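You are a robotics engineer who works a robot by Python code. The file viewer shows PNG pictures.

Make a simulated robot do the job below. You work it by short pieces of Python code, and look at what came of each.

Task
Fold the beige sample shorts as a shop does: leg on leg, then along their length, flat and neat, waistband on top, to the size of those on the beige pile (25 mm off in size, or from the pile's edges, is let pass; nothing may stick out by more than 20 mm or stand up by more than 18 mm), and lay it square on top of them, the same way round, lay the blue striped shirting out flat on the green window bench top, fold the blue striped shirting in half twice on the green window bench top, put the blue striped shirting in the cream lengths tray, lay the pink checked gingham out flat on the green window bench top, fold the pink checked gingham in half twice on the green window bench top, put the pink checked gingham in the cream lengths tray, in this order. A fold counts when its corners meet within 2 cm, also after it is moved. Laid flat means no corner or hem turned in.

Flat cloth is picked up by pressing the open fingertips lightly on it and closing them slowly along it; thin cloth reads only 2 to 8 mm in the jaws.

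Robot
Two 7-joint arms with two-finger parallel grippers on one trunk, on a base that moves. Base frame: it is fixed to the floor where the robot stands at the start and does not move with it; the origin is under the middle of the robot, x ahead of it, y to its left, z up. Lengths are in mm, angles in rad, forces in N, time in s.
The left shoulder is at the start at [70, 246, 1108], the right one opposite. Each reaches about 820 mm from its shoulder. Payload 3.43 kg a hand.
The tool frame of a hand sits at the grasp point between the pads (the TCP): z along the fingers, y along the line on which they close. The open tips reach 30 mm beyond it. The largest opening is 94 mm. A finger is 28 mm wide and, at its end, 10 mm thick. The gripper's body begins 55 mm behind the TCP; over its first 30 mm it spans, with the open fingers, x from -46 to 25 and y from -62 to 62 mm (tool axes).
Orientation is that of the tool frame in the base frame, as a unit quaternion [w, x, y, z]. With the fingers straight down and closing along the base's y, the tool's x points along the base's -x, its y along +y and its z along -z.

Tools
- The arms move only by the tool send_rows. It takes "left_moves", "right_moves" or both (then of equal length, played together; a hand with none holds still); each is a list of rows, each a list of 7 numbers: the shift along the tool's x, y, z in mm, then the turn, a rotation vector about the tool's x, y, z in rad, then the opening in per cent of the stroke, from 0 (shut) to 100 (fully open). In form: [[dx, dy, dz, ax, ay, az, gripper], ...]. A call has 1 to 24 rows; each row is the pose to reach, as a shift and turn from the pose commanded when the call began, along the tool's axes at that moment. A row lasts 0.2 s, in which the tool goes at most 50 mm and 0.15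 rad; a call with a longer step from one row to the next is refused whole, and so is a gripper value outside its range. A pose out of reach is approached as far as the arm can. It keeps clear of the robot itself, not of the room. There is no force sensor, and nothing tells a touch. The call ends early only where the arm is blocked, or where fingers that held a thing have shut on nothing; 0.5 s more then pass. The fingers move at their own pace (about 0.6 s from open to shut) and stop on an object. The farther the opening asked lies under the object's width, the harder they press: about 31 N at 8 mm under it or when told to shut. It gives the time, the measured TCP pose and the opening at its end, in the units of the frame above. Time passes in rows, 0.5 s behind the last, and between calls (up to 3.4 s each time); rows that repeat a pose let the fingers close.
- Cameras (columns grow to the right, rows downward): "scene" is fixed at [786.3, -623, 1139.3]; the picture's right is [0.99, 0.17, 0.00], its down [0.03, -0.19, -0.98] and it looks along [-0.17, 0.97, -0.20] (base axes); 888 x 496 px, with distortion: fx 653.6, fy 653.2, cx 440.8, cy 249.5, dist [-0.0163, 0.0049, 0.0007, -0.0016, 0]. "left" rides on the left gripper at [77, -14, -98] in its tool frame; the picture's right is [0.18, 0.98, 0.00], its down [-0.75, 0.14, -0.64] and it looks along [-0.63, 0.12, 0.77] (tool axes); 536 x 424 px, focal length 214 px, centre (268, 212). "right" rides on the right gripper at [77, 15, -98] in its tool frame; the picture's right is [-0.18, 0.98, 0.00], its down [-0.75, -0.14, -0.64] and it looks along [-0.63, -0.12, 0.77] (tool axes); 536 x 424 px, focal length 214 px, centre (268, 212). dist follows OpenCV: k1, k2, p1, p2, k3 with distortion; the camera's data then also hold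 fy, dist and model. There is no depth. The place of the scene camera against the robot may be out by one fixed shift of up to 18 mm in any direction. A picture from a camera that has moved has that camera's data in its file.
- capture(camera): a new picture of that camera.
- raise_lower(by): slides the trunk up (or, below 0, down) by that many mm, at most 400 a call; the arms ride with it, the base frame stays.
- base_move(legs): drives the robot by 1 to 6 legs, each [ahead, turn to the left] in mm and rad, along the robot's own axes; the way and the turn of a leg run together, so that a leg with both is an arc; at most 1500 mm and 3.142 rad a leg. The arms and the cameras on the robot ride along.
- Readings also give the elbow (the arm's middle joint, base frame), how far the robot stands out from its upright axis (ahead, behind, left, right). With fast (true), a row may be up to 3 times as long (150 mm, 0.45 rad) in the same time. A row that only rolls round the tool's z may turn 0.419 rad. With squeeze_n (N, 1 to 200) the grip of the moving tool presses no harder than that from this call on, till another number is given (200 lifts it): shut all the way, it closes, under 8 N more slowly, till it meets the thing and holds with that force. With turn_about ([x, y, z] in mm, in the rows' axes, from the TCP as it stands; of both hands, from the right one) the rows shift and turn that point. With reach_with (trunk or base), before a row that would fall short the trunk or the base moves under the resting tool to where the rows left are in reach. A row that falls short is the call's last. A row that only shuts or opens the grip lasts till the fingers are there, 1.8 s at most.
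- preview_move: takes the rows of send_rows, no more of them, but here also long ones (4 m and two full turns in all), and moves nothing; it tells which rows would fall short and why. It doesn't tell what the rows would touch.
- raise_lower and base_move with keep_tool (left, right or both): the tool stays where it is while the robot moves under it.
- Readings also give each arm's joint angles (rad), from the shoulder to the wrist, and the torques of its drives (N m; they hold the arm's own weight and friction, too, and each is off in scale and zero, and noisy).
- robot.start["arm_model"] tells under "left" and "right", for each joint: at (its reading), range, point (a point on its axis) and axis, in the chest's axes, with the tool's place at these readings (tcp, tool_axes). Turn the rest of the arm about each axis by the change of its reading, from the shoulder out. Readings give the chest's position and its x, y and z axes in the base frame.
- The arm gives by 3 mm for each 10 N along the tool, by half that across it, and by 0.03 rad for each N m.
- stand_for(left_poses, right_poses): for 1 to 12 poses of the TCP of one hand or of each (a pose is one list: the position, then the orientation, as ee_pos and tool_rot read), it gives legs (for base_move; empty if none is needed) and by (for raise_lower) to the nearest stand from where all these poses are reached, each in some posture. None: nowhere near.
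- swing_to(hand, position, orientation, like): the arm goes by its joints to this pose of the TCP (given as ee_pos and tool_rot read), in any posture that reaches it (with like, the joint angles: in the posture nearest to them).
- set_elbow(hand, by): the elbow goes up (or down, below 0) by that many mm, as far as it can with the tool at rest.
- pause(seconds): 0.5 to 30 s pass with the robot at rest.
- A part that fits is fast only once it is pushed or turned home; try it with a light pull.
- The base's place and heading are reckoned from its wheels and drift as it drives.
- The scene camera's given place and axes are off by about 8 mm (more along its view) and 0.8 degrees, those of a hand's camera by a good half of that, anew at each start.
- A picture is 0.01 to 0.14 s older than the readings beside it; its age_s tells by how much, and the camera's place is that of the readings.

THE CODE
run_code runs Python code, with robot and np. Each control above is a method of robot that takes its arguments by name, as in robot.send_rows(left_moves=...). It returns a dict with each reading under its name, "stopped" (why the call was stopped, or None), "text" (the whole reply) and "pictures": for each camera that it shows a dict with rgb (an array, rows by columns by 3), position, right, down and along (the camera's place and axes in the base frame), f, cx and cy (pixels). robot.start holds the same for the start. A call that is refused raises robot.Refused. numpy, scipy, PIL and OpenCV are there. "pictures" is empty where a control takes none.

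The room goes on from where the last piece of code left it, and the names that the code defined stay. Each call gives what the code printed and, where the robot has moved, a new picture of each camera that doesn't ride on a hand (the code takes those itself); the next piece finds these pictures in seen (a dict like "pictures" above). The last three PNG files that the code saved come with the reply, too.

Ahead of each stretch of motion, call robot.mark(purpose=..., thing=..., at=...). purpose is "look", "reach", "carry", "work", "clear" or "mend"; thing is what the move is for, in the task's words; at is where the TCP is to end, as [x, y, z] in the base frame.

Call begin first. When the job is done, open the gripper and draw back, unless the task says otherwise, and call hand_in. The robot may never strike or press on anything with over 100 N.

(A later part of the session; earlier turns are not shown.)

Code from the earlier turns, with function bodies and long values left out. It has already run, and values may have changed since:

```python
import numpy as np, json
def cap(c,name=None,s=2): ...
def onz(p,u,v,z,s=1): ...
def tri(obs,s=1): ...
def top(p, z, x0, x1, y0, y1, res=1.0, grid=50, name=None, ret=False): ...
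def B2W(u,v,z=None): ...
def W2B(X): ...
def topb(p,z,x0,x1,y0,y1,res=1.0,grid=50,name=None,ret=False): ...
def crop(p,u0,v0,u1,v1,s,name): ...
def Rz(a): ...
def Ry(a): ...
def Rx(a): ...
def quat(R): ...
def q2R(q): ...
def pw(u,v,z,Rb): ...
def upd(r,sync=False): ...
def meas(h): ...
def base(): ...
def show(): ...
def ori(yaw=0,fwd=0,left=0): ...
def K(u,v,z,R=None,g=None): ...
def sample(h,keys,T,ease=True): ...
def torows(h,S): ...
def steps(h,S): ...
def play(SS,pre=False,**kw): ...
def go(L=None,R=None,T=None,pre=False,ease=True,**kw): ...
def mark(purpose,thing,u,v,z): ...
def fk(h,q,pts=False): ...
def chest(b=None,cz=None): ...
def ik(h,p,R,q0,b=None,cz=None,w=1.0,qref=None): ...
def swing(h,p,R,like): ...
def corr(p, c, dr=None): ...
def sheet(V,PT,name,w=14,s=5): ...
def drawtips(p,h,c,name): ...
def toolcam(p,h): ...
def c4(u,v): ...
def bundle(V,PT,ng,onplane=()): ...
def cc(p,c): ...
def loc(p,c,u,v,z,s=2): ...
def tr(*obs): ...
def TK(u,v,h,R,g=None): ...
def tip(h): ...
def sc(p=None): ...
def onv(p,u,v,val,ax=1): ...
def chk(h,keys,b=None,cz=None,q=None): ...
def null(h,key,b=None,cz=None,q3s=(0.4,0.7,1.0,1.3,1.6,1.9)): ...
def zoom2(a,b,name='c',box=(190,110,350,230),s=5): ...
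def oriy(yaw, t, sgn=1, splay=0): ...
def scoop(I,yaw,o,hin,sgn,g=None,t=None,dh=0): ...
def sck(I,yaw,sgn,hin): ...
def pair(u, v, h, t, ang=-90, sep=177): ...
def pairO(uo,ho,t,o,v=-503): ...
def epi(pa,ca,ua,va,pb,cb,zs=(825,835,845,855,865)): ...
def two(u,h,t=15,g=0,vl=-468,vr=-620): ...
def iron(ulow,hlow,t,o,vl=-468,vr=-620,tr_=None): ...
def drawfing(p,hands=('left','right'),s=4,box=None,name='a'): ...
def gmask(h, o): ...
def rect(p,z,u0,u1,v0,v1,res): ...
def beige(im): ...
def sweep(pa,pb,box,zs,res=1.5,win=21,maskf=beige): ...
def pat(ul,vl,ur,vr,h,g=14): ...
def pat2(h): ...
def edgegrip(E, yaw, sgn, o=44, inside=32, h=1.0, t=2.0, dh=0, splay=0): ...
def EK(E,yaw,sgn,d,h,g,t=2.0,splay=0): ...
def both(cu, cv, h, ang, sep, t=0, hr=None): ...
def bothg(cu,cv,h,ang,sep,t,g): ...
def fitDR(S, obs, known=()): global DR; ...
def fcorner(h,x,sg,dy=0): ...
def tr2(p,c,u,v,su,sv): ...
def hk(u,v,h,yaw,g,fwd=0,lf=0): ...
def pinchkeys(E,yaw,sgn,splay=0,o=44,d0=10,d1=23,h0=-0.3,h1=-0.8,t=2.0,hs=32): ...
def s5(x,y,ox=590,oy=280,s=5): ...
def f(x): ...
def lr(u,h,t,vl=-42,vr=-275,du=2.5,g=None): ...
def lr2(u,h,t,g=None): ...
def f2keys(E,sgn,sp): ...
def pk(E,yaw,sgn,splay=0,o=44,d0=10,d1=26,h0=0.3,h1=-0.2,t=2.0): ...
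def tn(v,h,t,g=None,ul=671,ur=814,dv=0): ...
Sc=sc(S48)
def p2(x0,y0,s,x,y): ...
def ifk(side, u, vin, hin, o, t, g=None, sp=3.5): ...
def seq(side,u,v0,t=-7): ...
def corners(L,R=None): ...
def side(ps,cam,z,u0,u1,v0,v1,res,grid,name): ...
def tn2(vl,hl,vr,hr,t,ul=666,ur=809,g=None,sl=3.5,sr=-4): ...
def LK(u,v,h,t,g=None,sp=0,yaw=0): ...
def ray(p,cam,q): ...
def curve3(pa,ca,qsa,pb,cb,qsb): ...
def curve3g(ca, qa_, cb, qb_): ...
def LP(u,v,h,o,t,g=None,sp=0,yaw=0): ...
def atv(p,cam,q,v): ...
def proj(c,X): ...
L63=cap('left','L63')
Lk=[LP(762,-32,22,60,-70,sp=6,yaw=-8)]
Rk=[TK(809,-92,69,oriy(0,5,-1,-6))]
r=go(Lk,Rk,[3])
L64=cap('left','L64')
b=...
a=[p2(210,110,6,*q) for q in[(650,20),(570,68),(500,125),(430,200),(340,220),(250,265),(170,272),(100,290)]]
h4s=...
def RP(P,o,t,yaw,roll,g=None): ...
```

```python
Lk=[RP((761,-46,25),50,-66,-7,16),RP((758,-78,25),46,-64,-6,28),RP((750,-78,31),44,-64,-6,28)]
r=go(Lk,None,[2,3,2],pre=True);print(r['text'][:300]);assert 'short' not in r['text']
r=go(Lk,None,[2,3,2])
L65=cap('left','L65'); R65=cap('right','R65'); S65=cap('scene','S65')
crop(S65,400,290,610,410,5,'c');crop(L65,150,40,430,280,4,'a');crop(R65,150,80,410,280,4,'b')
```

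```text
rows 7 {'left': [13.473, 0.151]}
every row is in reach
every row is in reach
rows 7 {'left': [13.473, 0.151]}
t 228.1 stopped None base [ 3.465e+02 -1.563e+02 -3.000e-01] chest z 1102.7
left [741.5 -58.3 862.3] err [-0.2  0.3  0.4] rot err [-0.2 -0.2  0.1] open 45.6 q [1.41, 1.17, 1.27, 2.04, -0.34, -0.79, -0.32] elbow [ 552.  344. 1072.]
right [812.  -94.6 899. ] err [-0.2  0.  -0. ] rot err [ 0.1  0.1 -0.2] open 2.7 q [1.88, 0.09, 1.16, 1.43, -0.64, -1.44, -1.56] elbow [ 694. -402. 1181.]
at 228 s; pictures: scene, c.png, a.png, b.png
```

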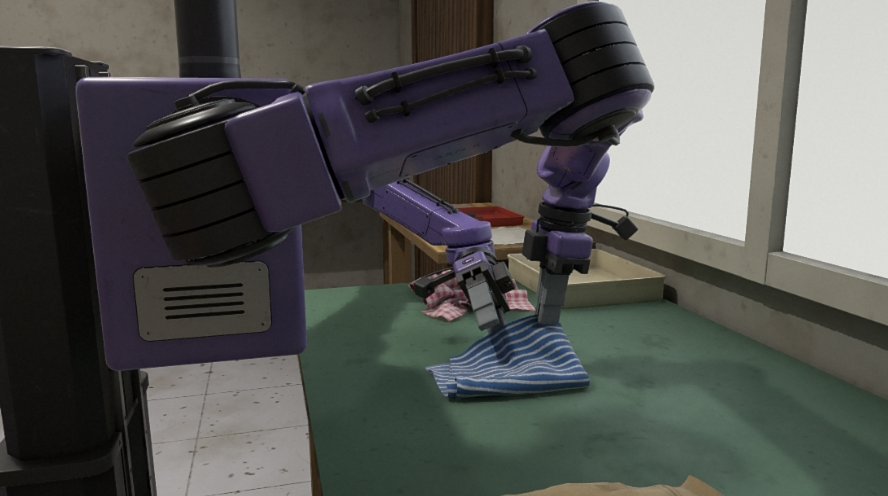

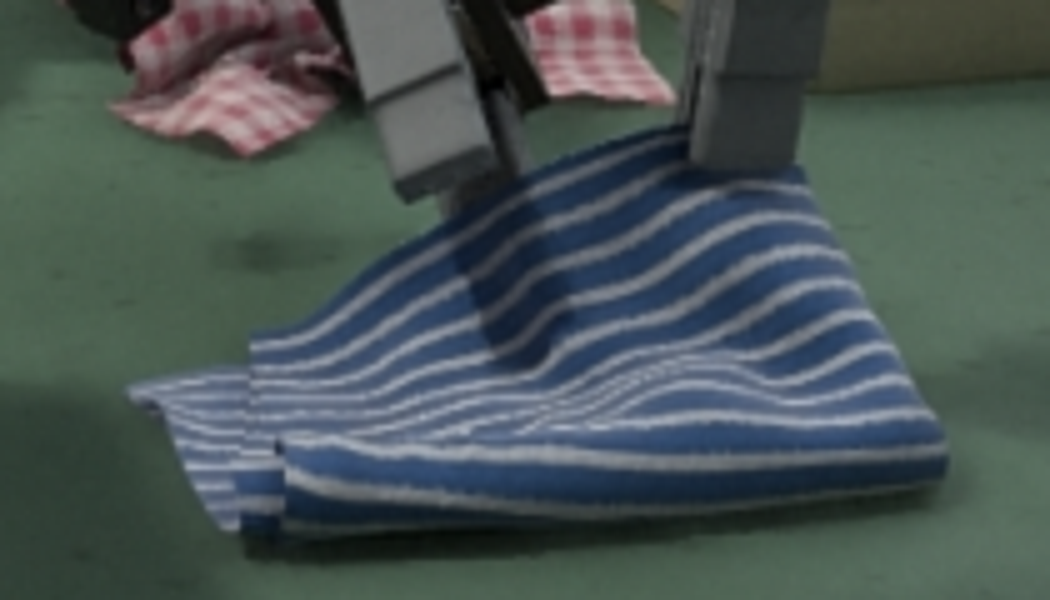

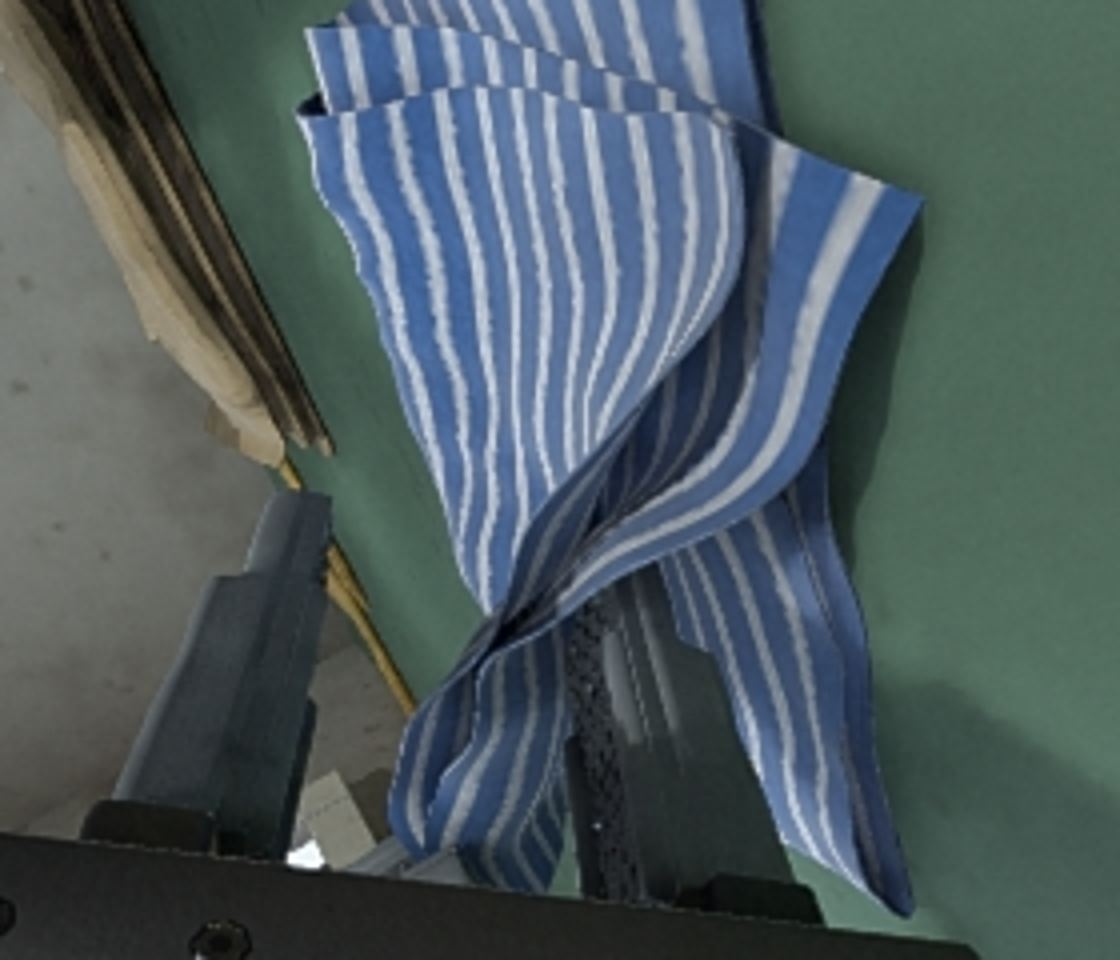

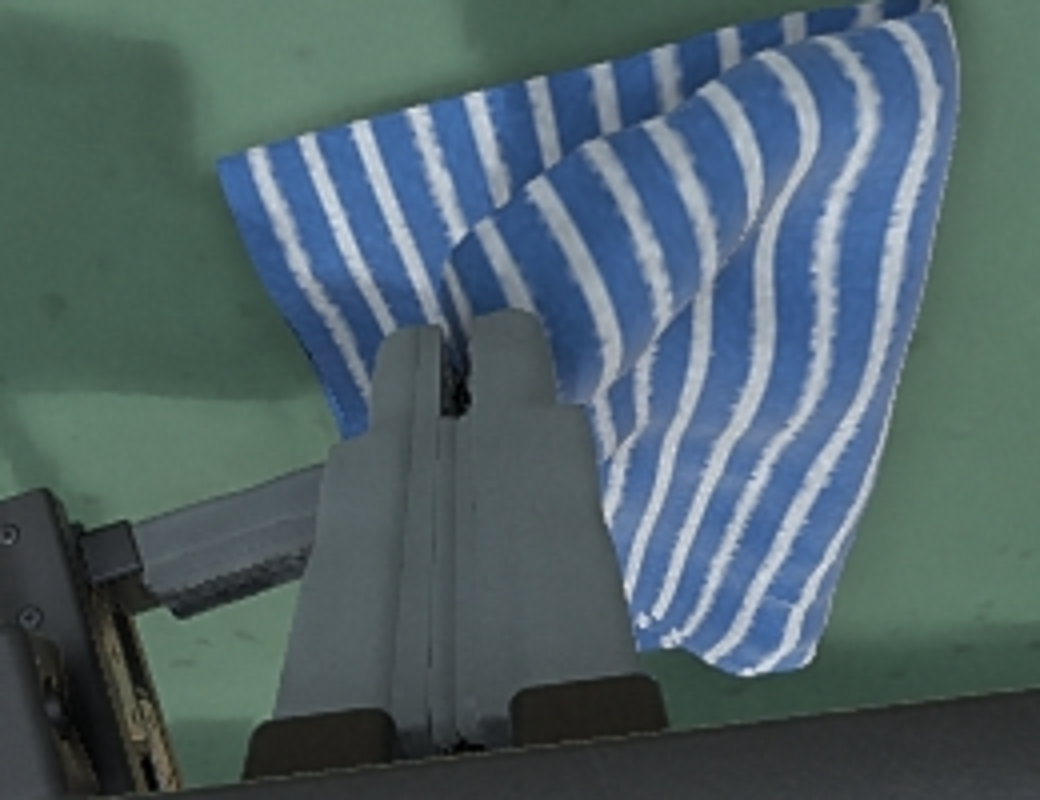

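```python
Lk=[RP((748,-78,33),22,-64,-6,28,g=26),RP((746,-77,36),6,-62,-6,28,g=8),RP((745,-76,38),3,-62,-6,26,g=0)]
r=go(Lk,None,[2,2,2],pre=True,ease=False);assert 'short' not in r['text']
r=go(Lk,None,[2,2,2],ease=False)
L66=cap('left','L66'); S66=cap('scene','S66')
crop(S66,400,290,610,410,5,'c');crop(L66,130,40,410,280,4,'a');crop(L66,220,130,320,240,9,'b')
```

```text
rows 6 {'left': [4.236, 0.017]}
every row is in reach
rows 6 {'left': [4.236, 0.017]}
t 229.9 stopped None base [ 3.465e+02 -1.563e+02 -3.000e-01] chest z 1103.5
left [747.  -49.9 854.3] err [0.  0.3 0.7] rot err [-0.  -0.1  0.1] open 2.4 q [1.39, 1.17, 1.29, 2.02, -0.39, -0.82, -0.24] elbow [ 552.  343. 1071.]
right [811.9 -94.5 898.8] err [-0.2  0.1 -0.2] rot err [ 0.1  0.1 -0.2] open 2.7 q [1.88, 0.09, 1.16, 1.43, -0.64, -1.43, -1.56] elbow [ 695. -403. 1181.]
at 230 s; pictures: scene, c.png, a.png, b.png
```

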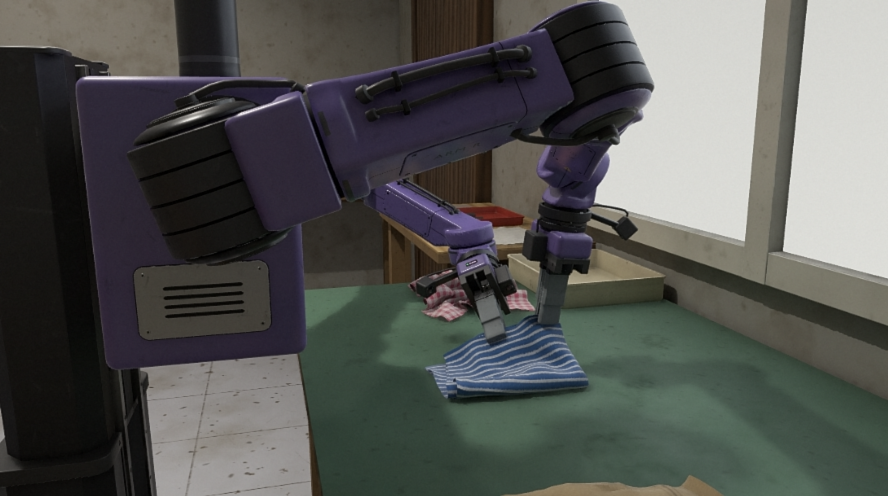

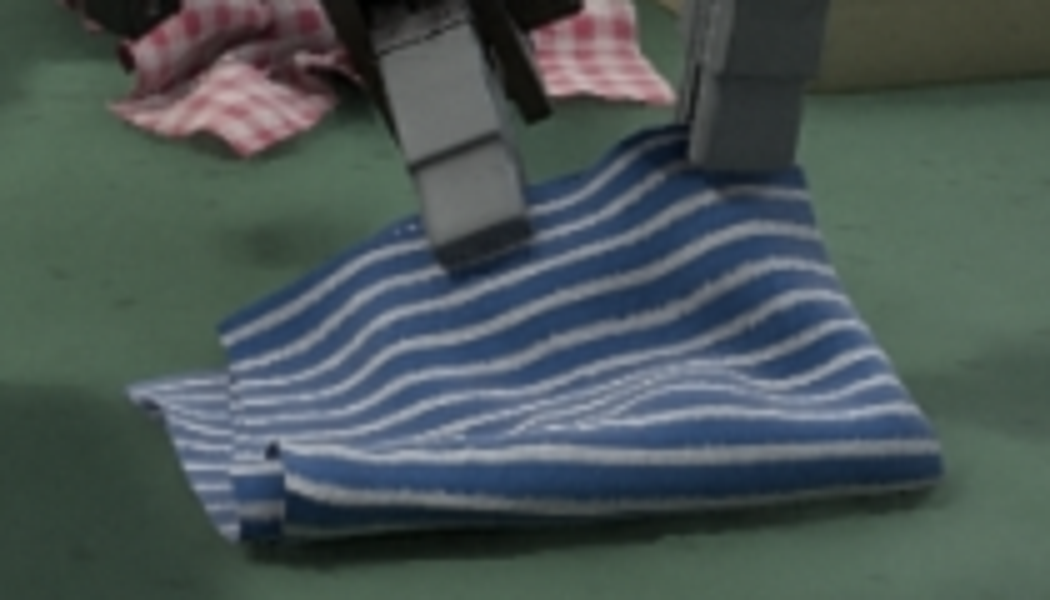

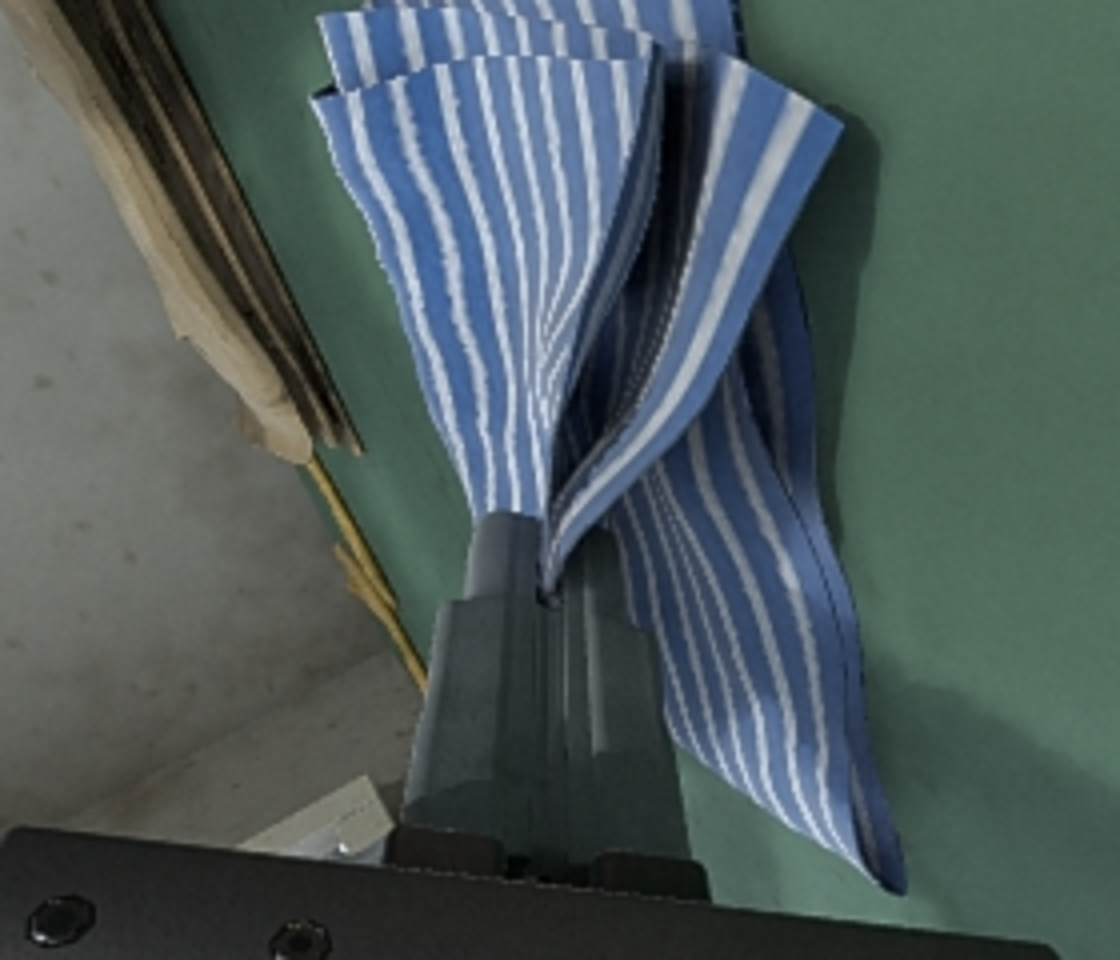

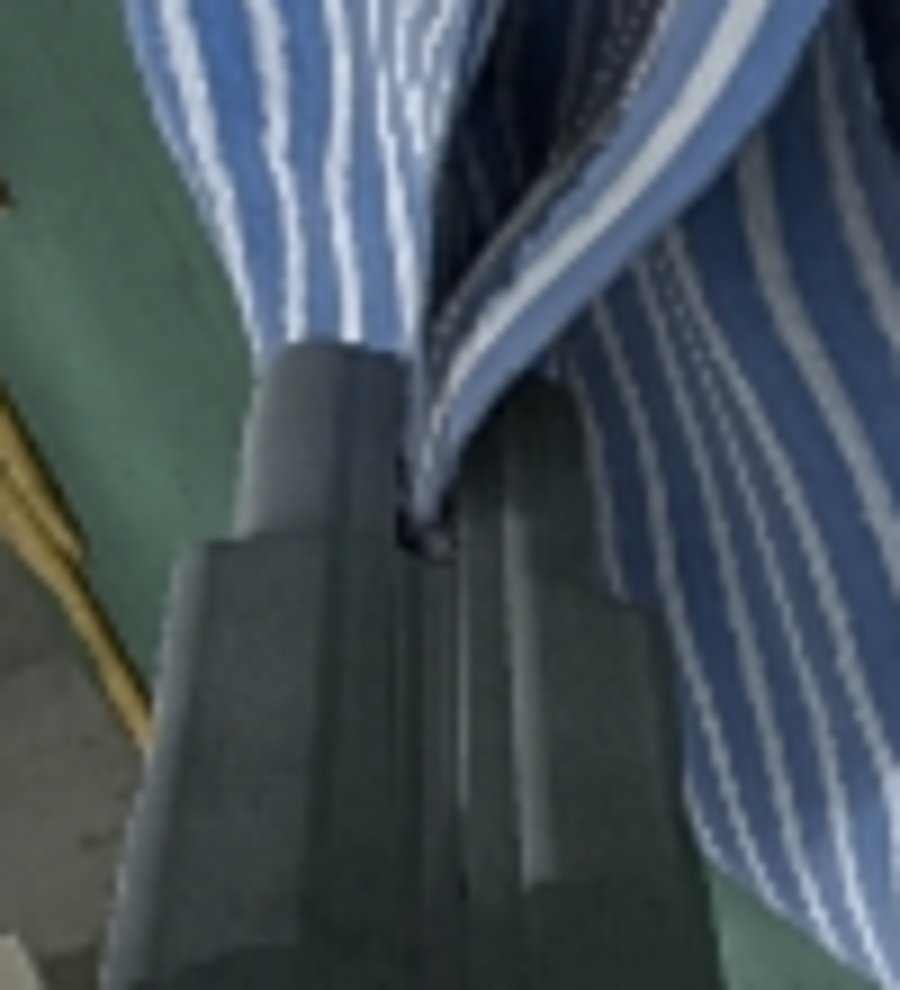

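```python
Lk=[RP((722,-77,44),3,-60,-3,16,g=0)]
r=go(Lk,None,[4],pre=True);assert 'short' not in r['text']
r=go(Lk,None,[4],squeeze_n=1)
L67=cap('left','L67'); S67=cap('scene','S67')
crop(S67,400,290,610,410,5,'c');crop(L67,130,40,410,280,4,'a');crop(L67,220,130,320,240,9,'b')
```

```text
rows 4 {'left': [7.631, 0.063]}
every row is in reach
rows 4 {'left': [7.631, 0.063]}
t 231.2 stopped None base [ 3.465e+02 -1.563e+02 -3.000e-01] chest z 1103.5
left [725.7 -52.3 862.3] err [ 2.8 -0.5  1.8] rot err [-0.2 -0.2  0.8] open 2.4 q [1.48, 1.24, 1.19, 2.16, -0.51, -0.68, 0.02] elbow [ 535.  353. 1083.]
right [808.3 -92.9 897.5] err [-3.8  1.7 -1.5] rot err [ 0.3  0.6 -0.1] open 2.7 q [1.88, 0.08, 1.16, 1.44, -0.64, -1.43, -1.56] elbow [ 695. -403. 1180.]
at 232 s; pictures: scene, c.png, a.png, b.png
```

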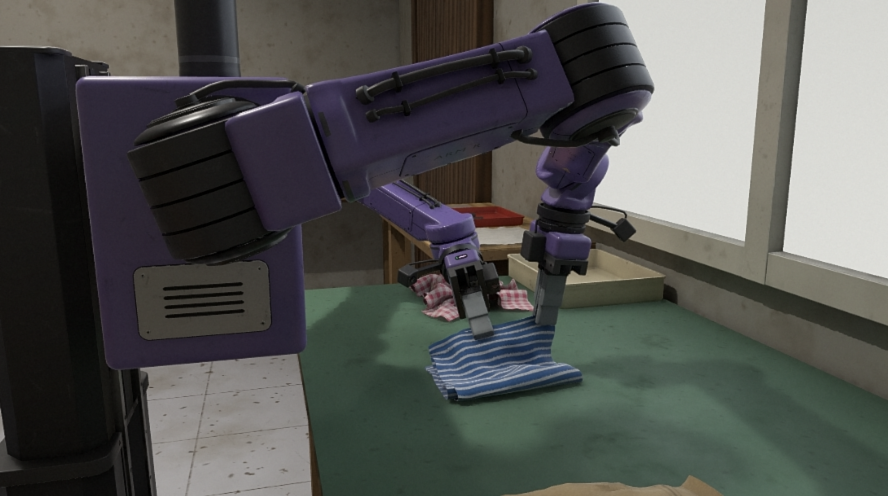

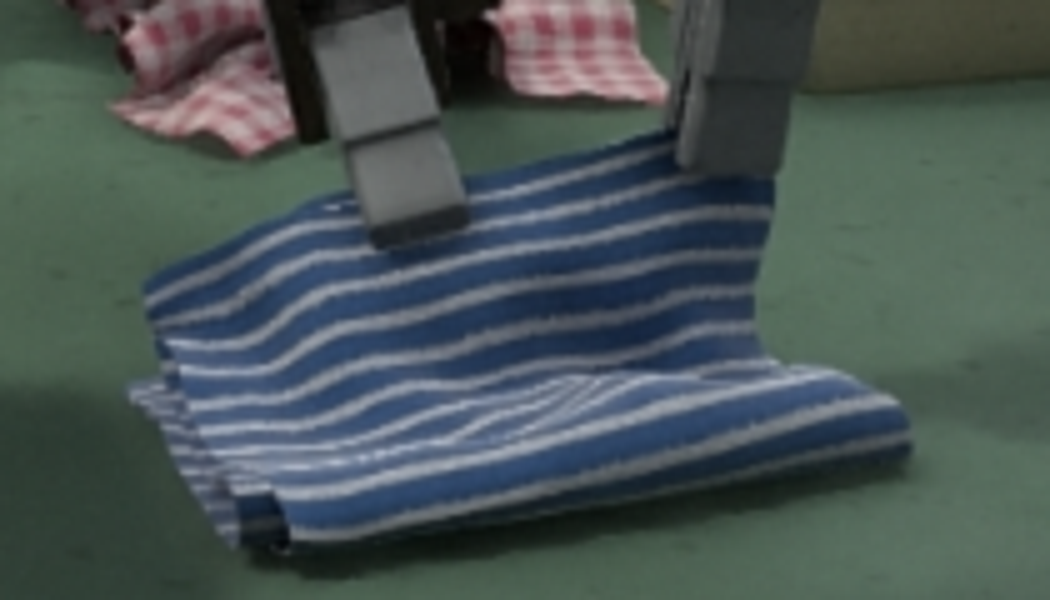

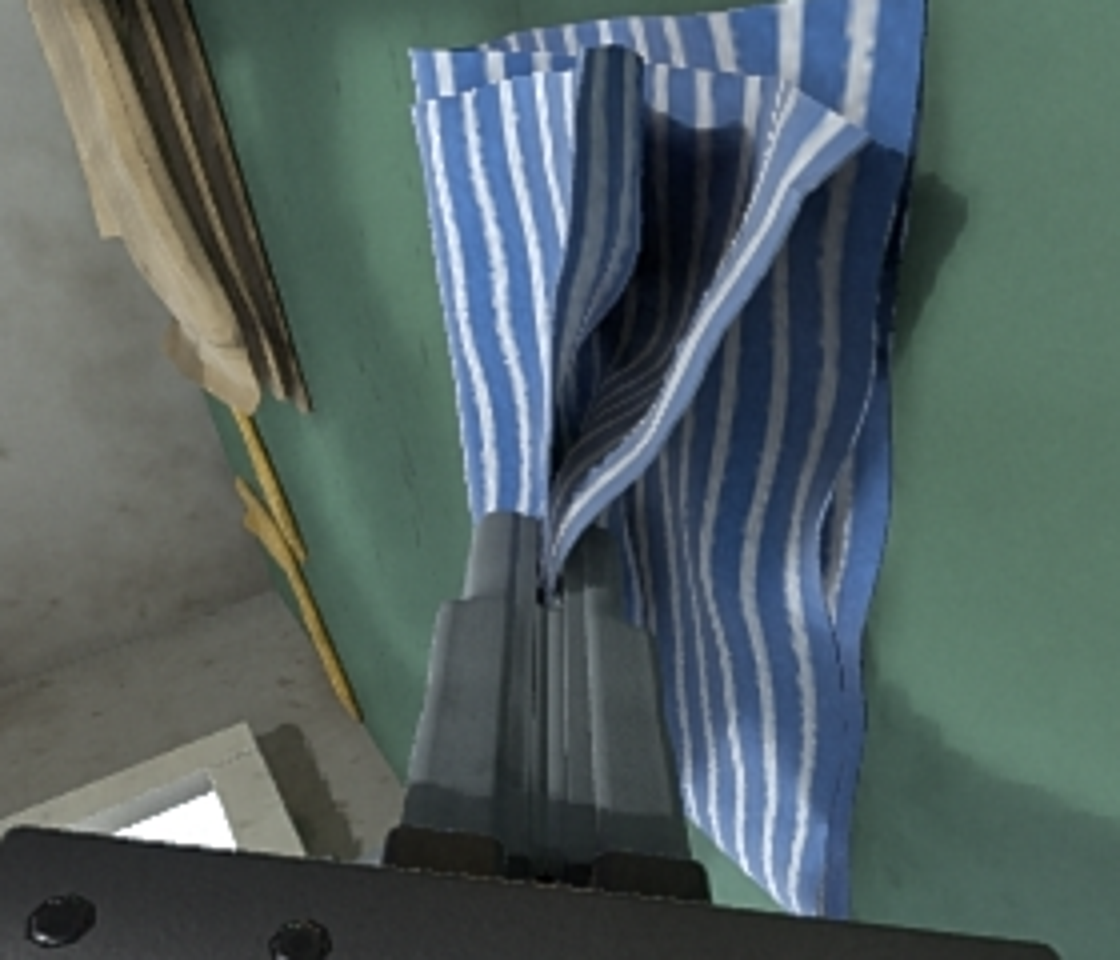

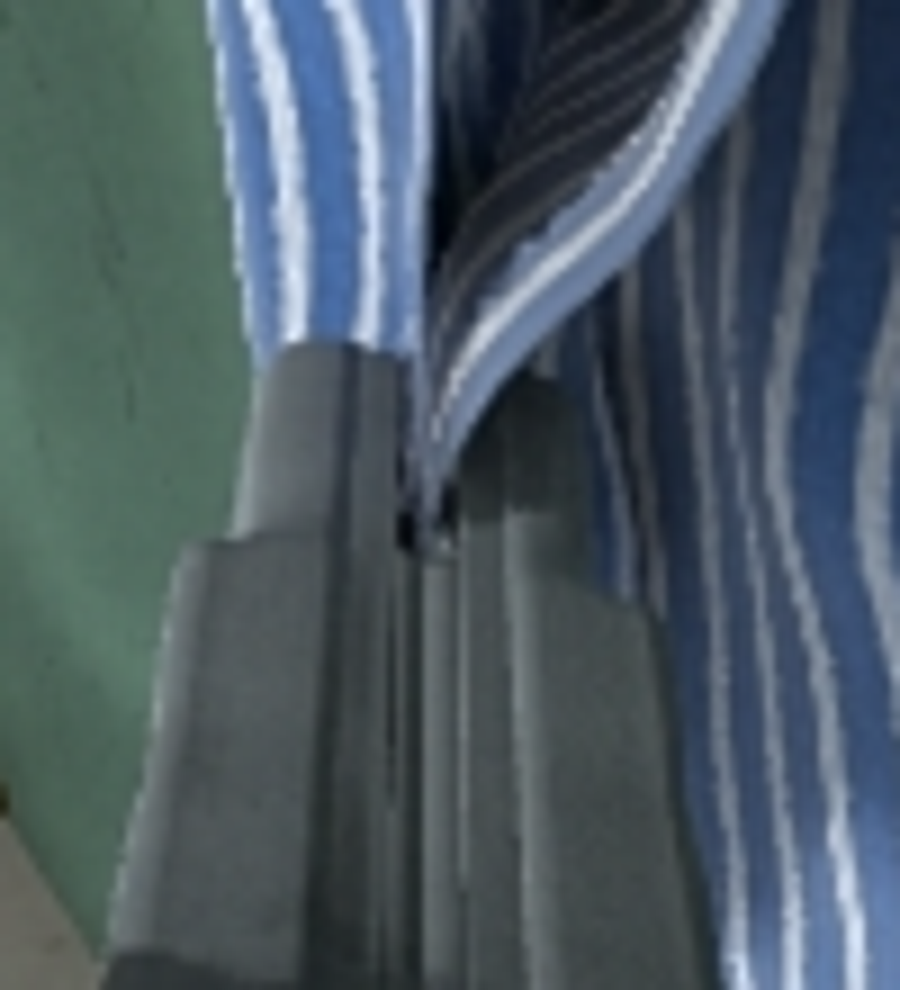

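```python
Lk=[RP((730,-77,43),12,-60,-3,16,g=13),RP((704,-79,39),12,-60,-1,9,g=13),RP((676,-79,35),12,-60,0,3,g=13)]
Rk=[TK(809,-92,69,oriy(0,5,-1,-6)),TK(809,-89,63,oriy(0,0,-1,-5)),TK(810,-85,56,oriy(0,-8,-1,-4))]
r=go(Lk,Rk,[2,3,3],pre=True);assert 'short' not in r['text']
r=go(Lk,Rk,[2,3,3],squeeze_n=200)
L68=cap('left','L68'); R68=cap('right','R68'); S68=cap('scene','S68')
crop(S68,400,290,610,410,5,'c');crop(L68,130,40,410,280,4,'a');crop(R68,150,80,410,280,4,'b')
```

```text
rows 8 {'left': [10.873, 0.059], 'right': [4.253, 0.056]}
every row is in reach
rows 8 {'left': [10.873, 0.059], 'right': [4.253, 0.056]}
t 233.7 stopped None base [ 3.465e+02 -1.563e+02 -3.000e-01] chest z 1103.5
left [675.8 -55.3 855.6] err [0.1 0.7 0.1] rot err [-0.1 -0.1  0.2] open 13.5 q [1.55, 1.35, 1.04, 2.34, -0.67, -0.54, 0.26] elbow [ 506.  366. 1086.]
right [811.9 -80.4 886. ] err [-0.1  0.5  0.1] rot err [ 0.1  0.1 -0.1] open 2.4 q [1.9, -0.14, 1.07, 1.25, -0.56, -1.61, -1.46] elbow [ 687. -341. 1183.]
at 234 s; pictures: scene, c.png, a.png, b.png
```

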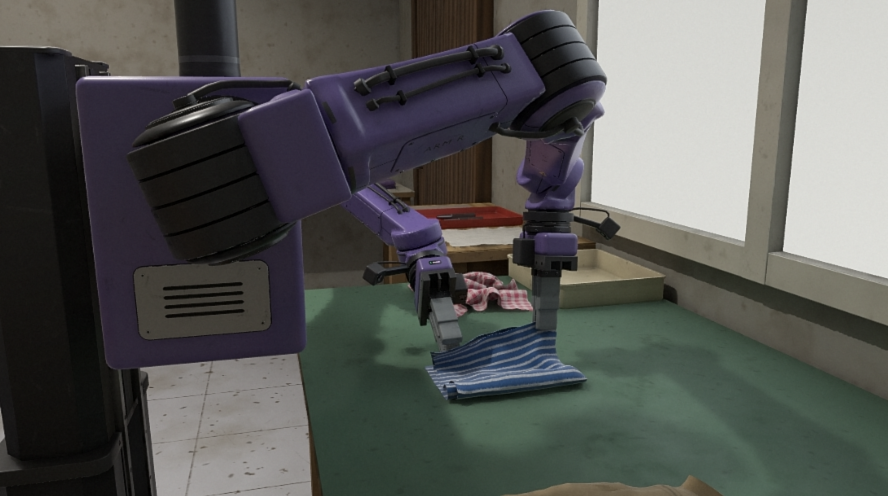

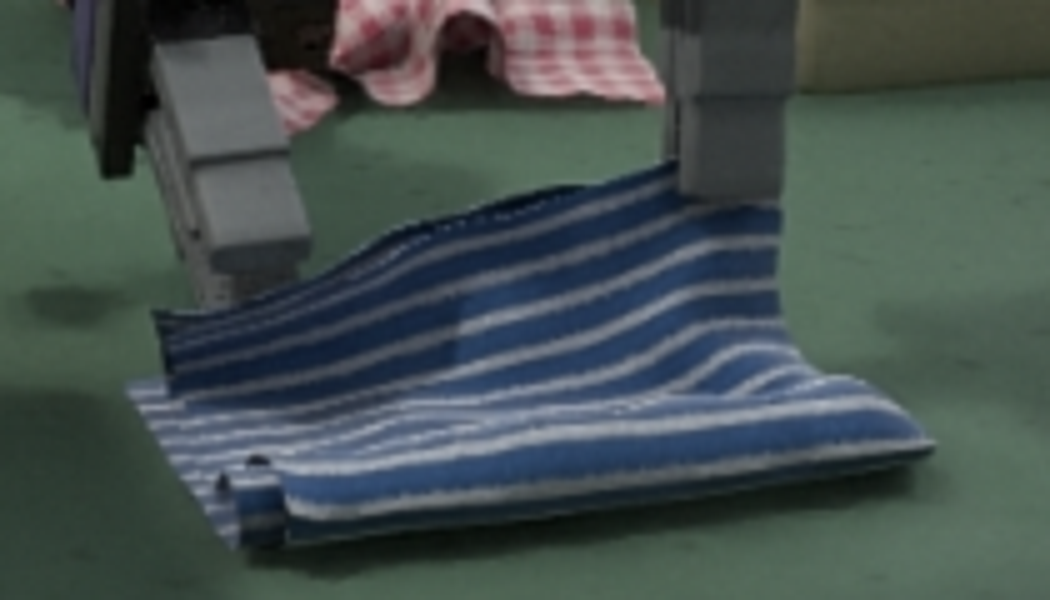

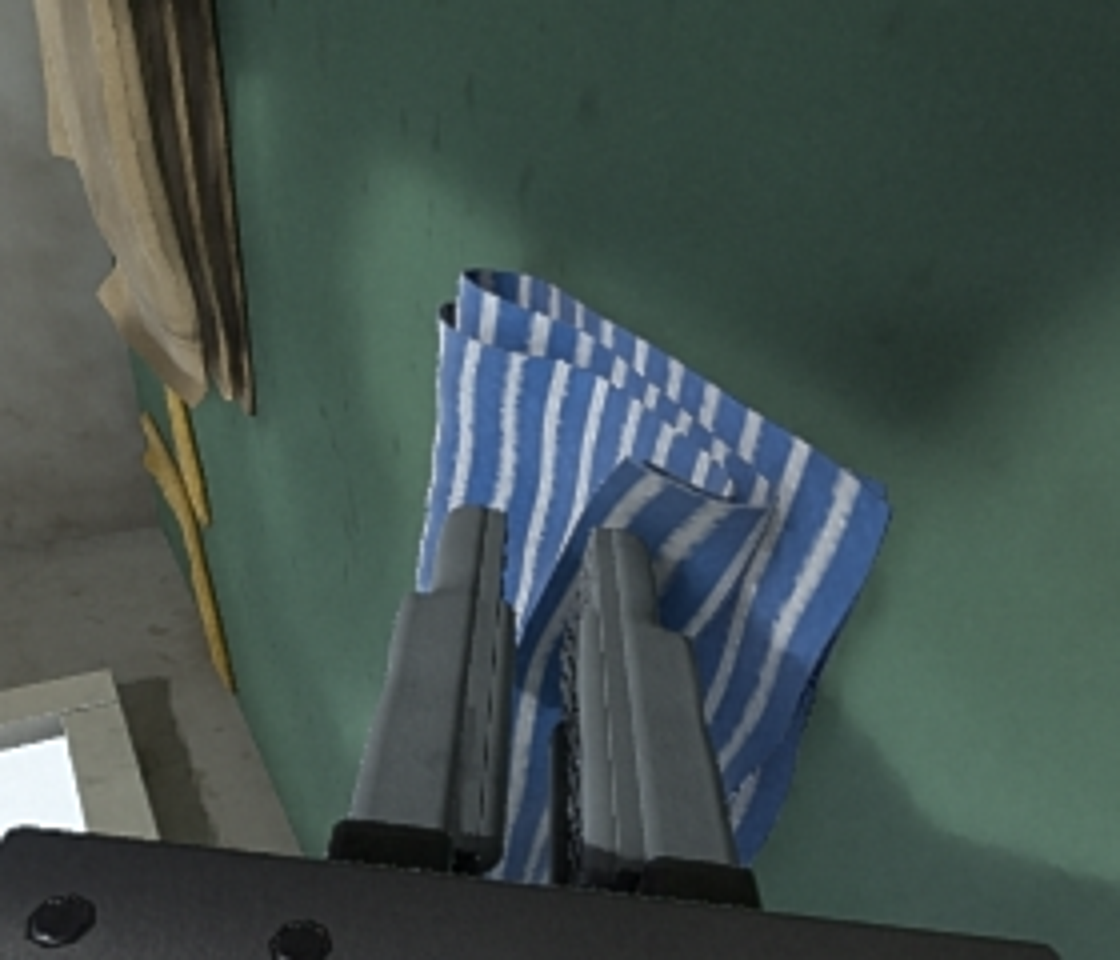

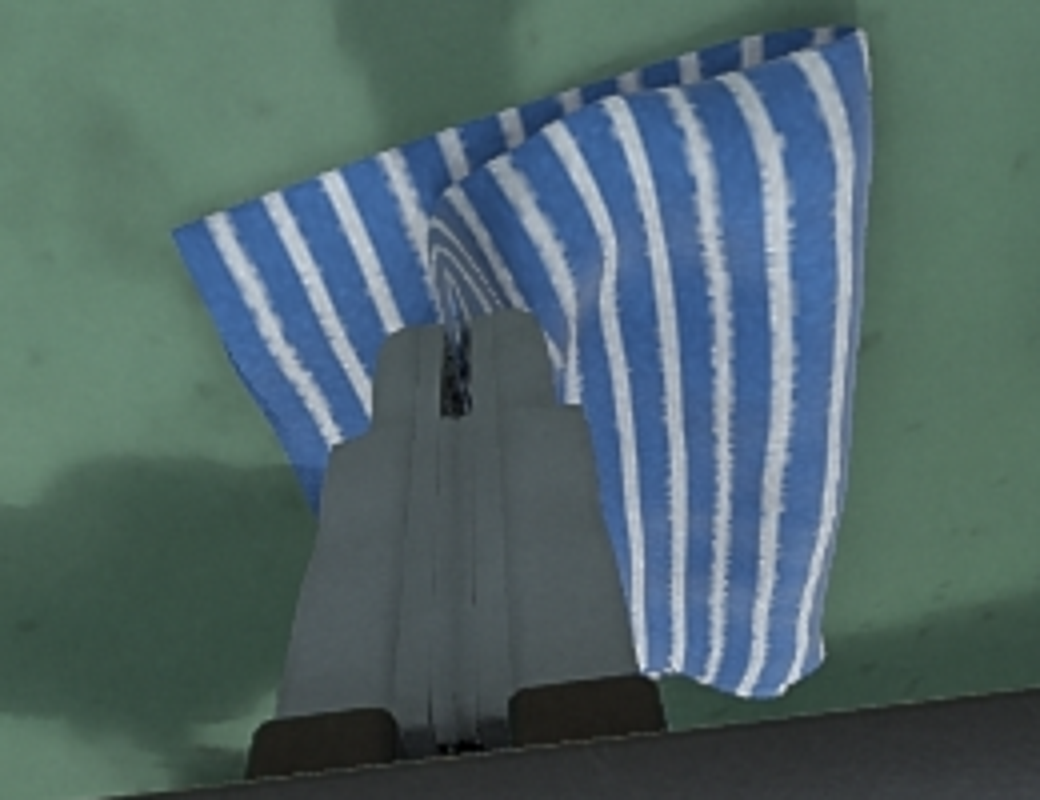

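```python
Lk=[RP((676,-52,36),24,-60,0,3),RP((690,-24,32),36,-62,0,6),RP((752,-30,24),46,-66,-5,14)]
Rk=[TK(810,-85,56,oriy(0,-6,-1,-4)),TK(809,-90,64,oriy(0,0,-1,-5)),TK(809,-100,76,oriy(0,4,-1,-6))]
r=go(Lk,Rk,[2,2,4],pre=True);assert 'short' not in r['text']
r=go(Lk,Rk,[2,2,4])
L69=cap('left','L69'); R69=cap('right','R69'); S69=cap('scene','S69')
crop(S69,400,290,610,410,5,'c');crop(L69,150,0,430,280,4,'a');crop(R69,150,80,410,280,4,'b')
```

```text
rows 8 {'left': [18.346, 0.062], 'right': [6.806, 0.054]}
every row is in reach
rows 8 {'left': [18.346, 0.062], 'right': [6.806, 0.054]}
t 235.9 stopped None base [ 3.465e+02 -1.563e+02 -3.000e-01] chest z 1103.5
left [747.9 -11.  857. ] err [-0.1  0.3  0.1] rot err [ 0.1 -0.1  0.2] open 46.4 q [1.51, 1.25, 1.14, 1.99, -0.16, -0.91, -0.22] elbow [ 532.  355. 1084.]
right [ 811.9 -102.   906. ] err [-0.2  0.1 -0.1] rot err [-0.  -0.1 -0.1] open 2.4 q [1.92, 0.09, 1.14, 1.45, -0.61, -1.44, -1.56] elbow [ 691. -405. 1190.]
at 236 s; pictures: scene, c.png, a.png, b.png
```

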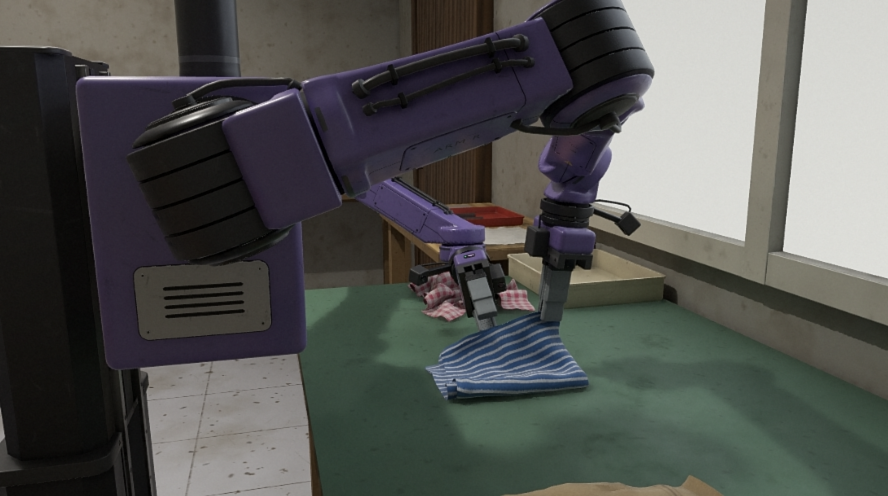

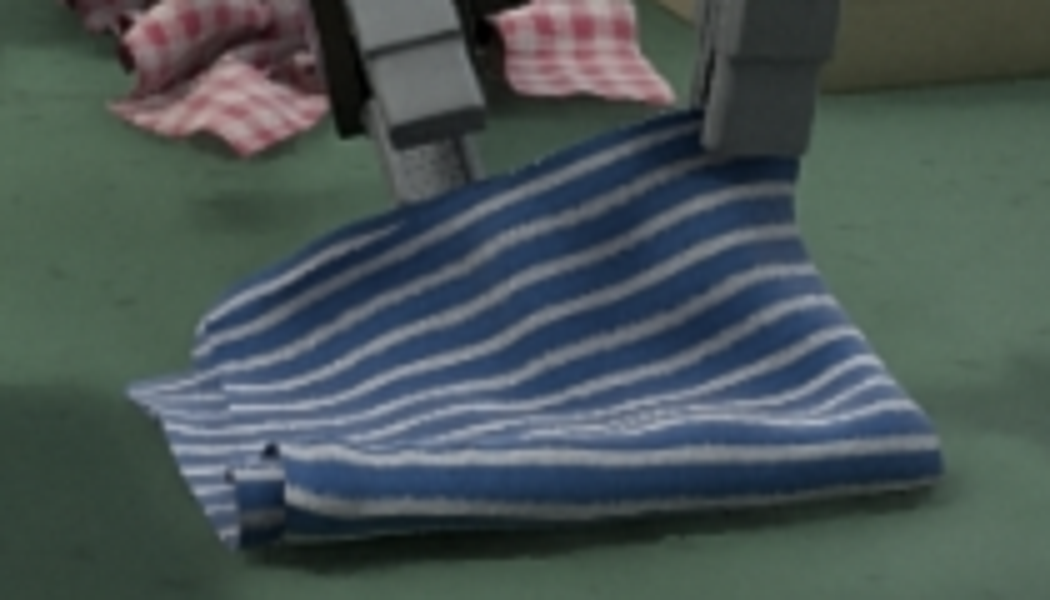

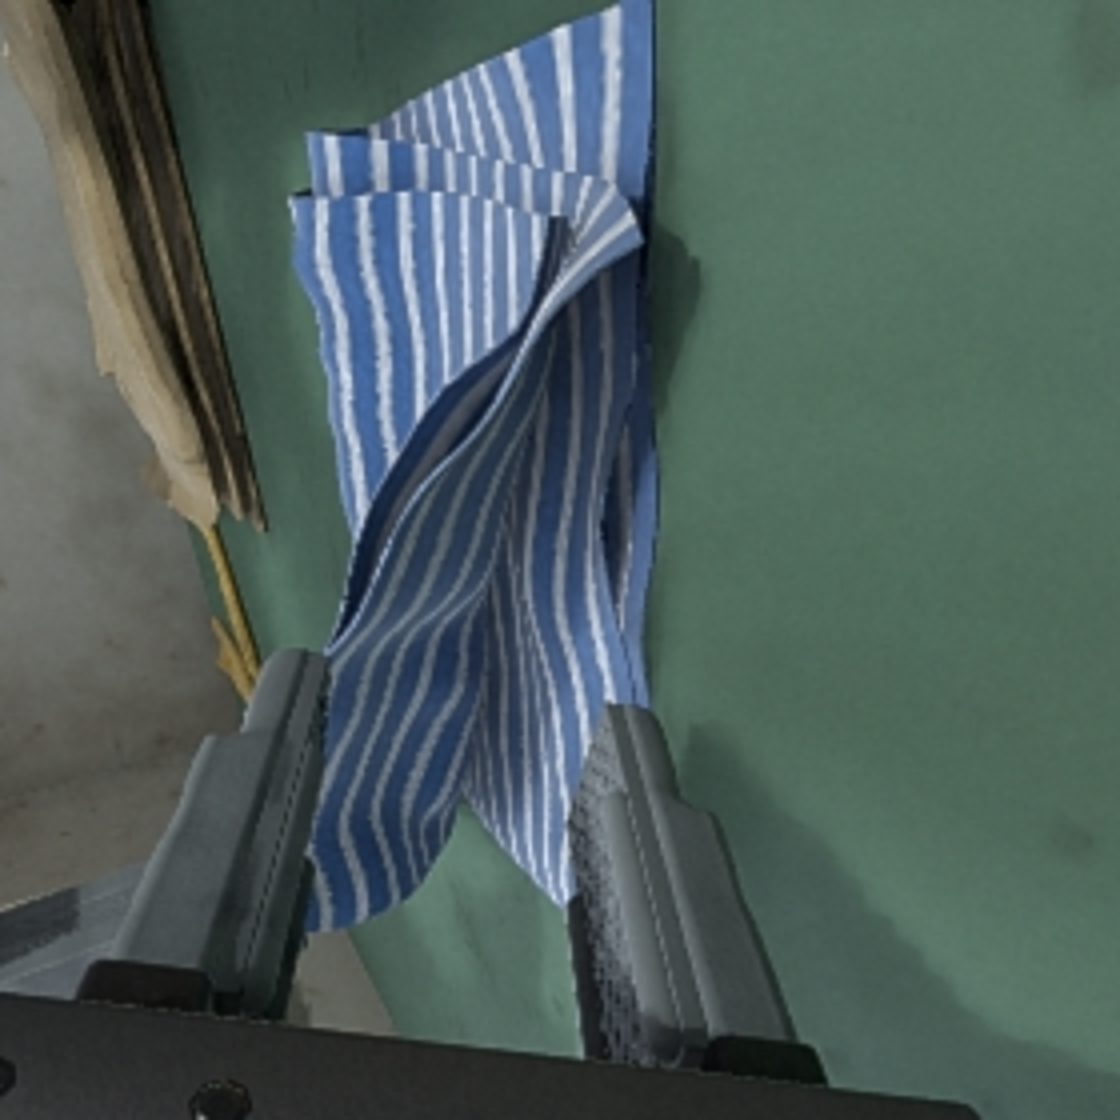

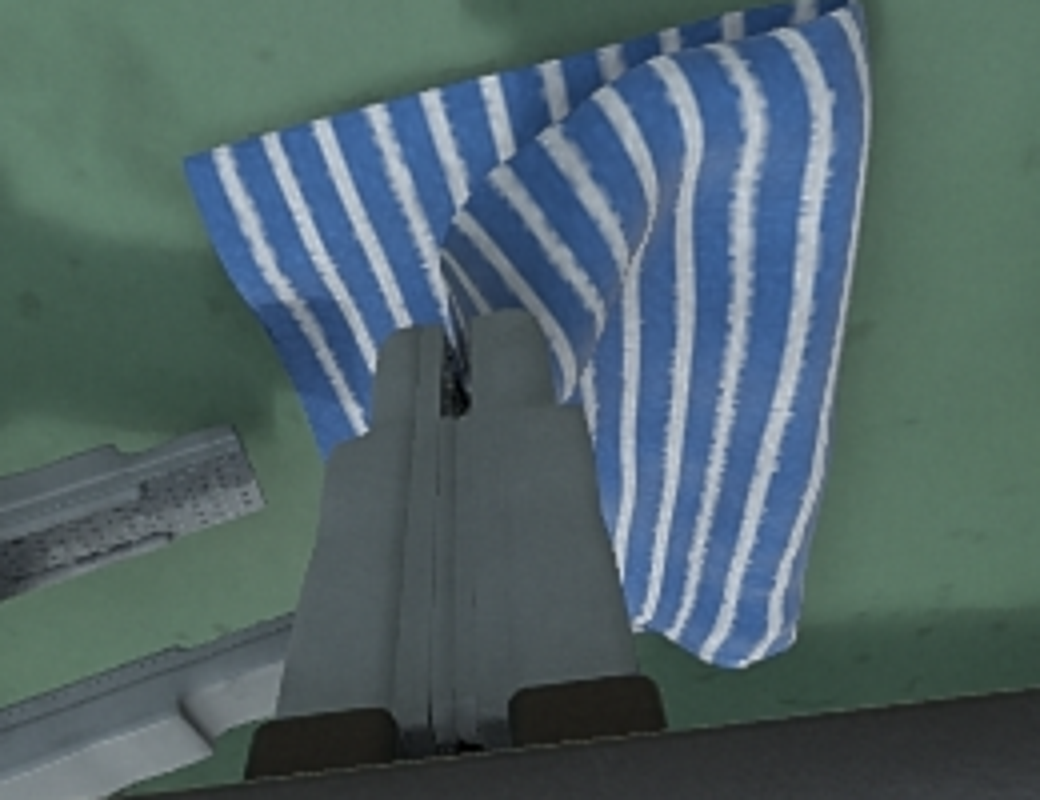

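```python
crop(L69,230,30,330,170,8,'a');crop(S69,425,325,495,405,13,'c')
h3=[p2(150,0,4,*q) for q in[(643,243),(600,270),(560,305),(530,345),(500,400),(455,455),(410,505),(375,565),(350,620)]]
h4=[p2(150,0,4,*q) for q in[(555,217),(545,260),(530,310),(505,342),(450,385),(410,440),(375,500),(352,560)]]
s3=[p2(400,290,5,*q) for q in[(195,333),(215,303),(260,275),(320,243),(380,217),(440,197),(500,175),(560,153),(620,130),(700,108)]]
s4=[p2(400,290,5,*q) for q in[(195,350),(250,310),(310,275),(380,238),(440,200),(500,175),(560,153),(620,130),(700,108)]]
for x in curve3g(cc(L69,'left'),h3,Sc,s3): print('l3',x)
for x in curve3g(cc(L69,'left'),h4,Sc,s4): print('l4',x)
```

```text
l3 [0.2, 674.2, -25.9, 15.5]
l3 [0.4, 676.7, -30.1, 19.5]
l3 [0.4, 680.3, -34.2, 23.5]
l3 [0.2, 684.8, -37.1, 27.0]
l3 [0.8, 691.6, -39.9, 31.0]
l3 [0.6, 699.0, -45.1, 37.0]
l3 [1.1, 706.9, -52.6, 43.0]
l3 [1.2, 717.1, -58.4, 49.0]
l3 [0.9, 727.6, -63.7, 54.0]
l4 [0.0, 670.3, -48.9, 16.0]
l4 [0.1, 675.3, -47.8, 18.5]
l4 [0.6, 681.4, -47.6, 21.5]
l4 [0.0, 685.3, -49.7, 25.0]
l4 [0.7, 690.9, -57.0, 32.0]
l4 [0.3, 699.0, -63.0, 38.0]
l4 [0.3, 708.5, -67.6, 44.5]
l4 [0.7, 718.3, -68.2, 50.5]
at 236 s; pictures: a.png, c.png
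```

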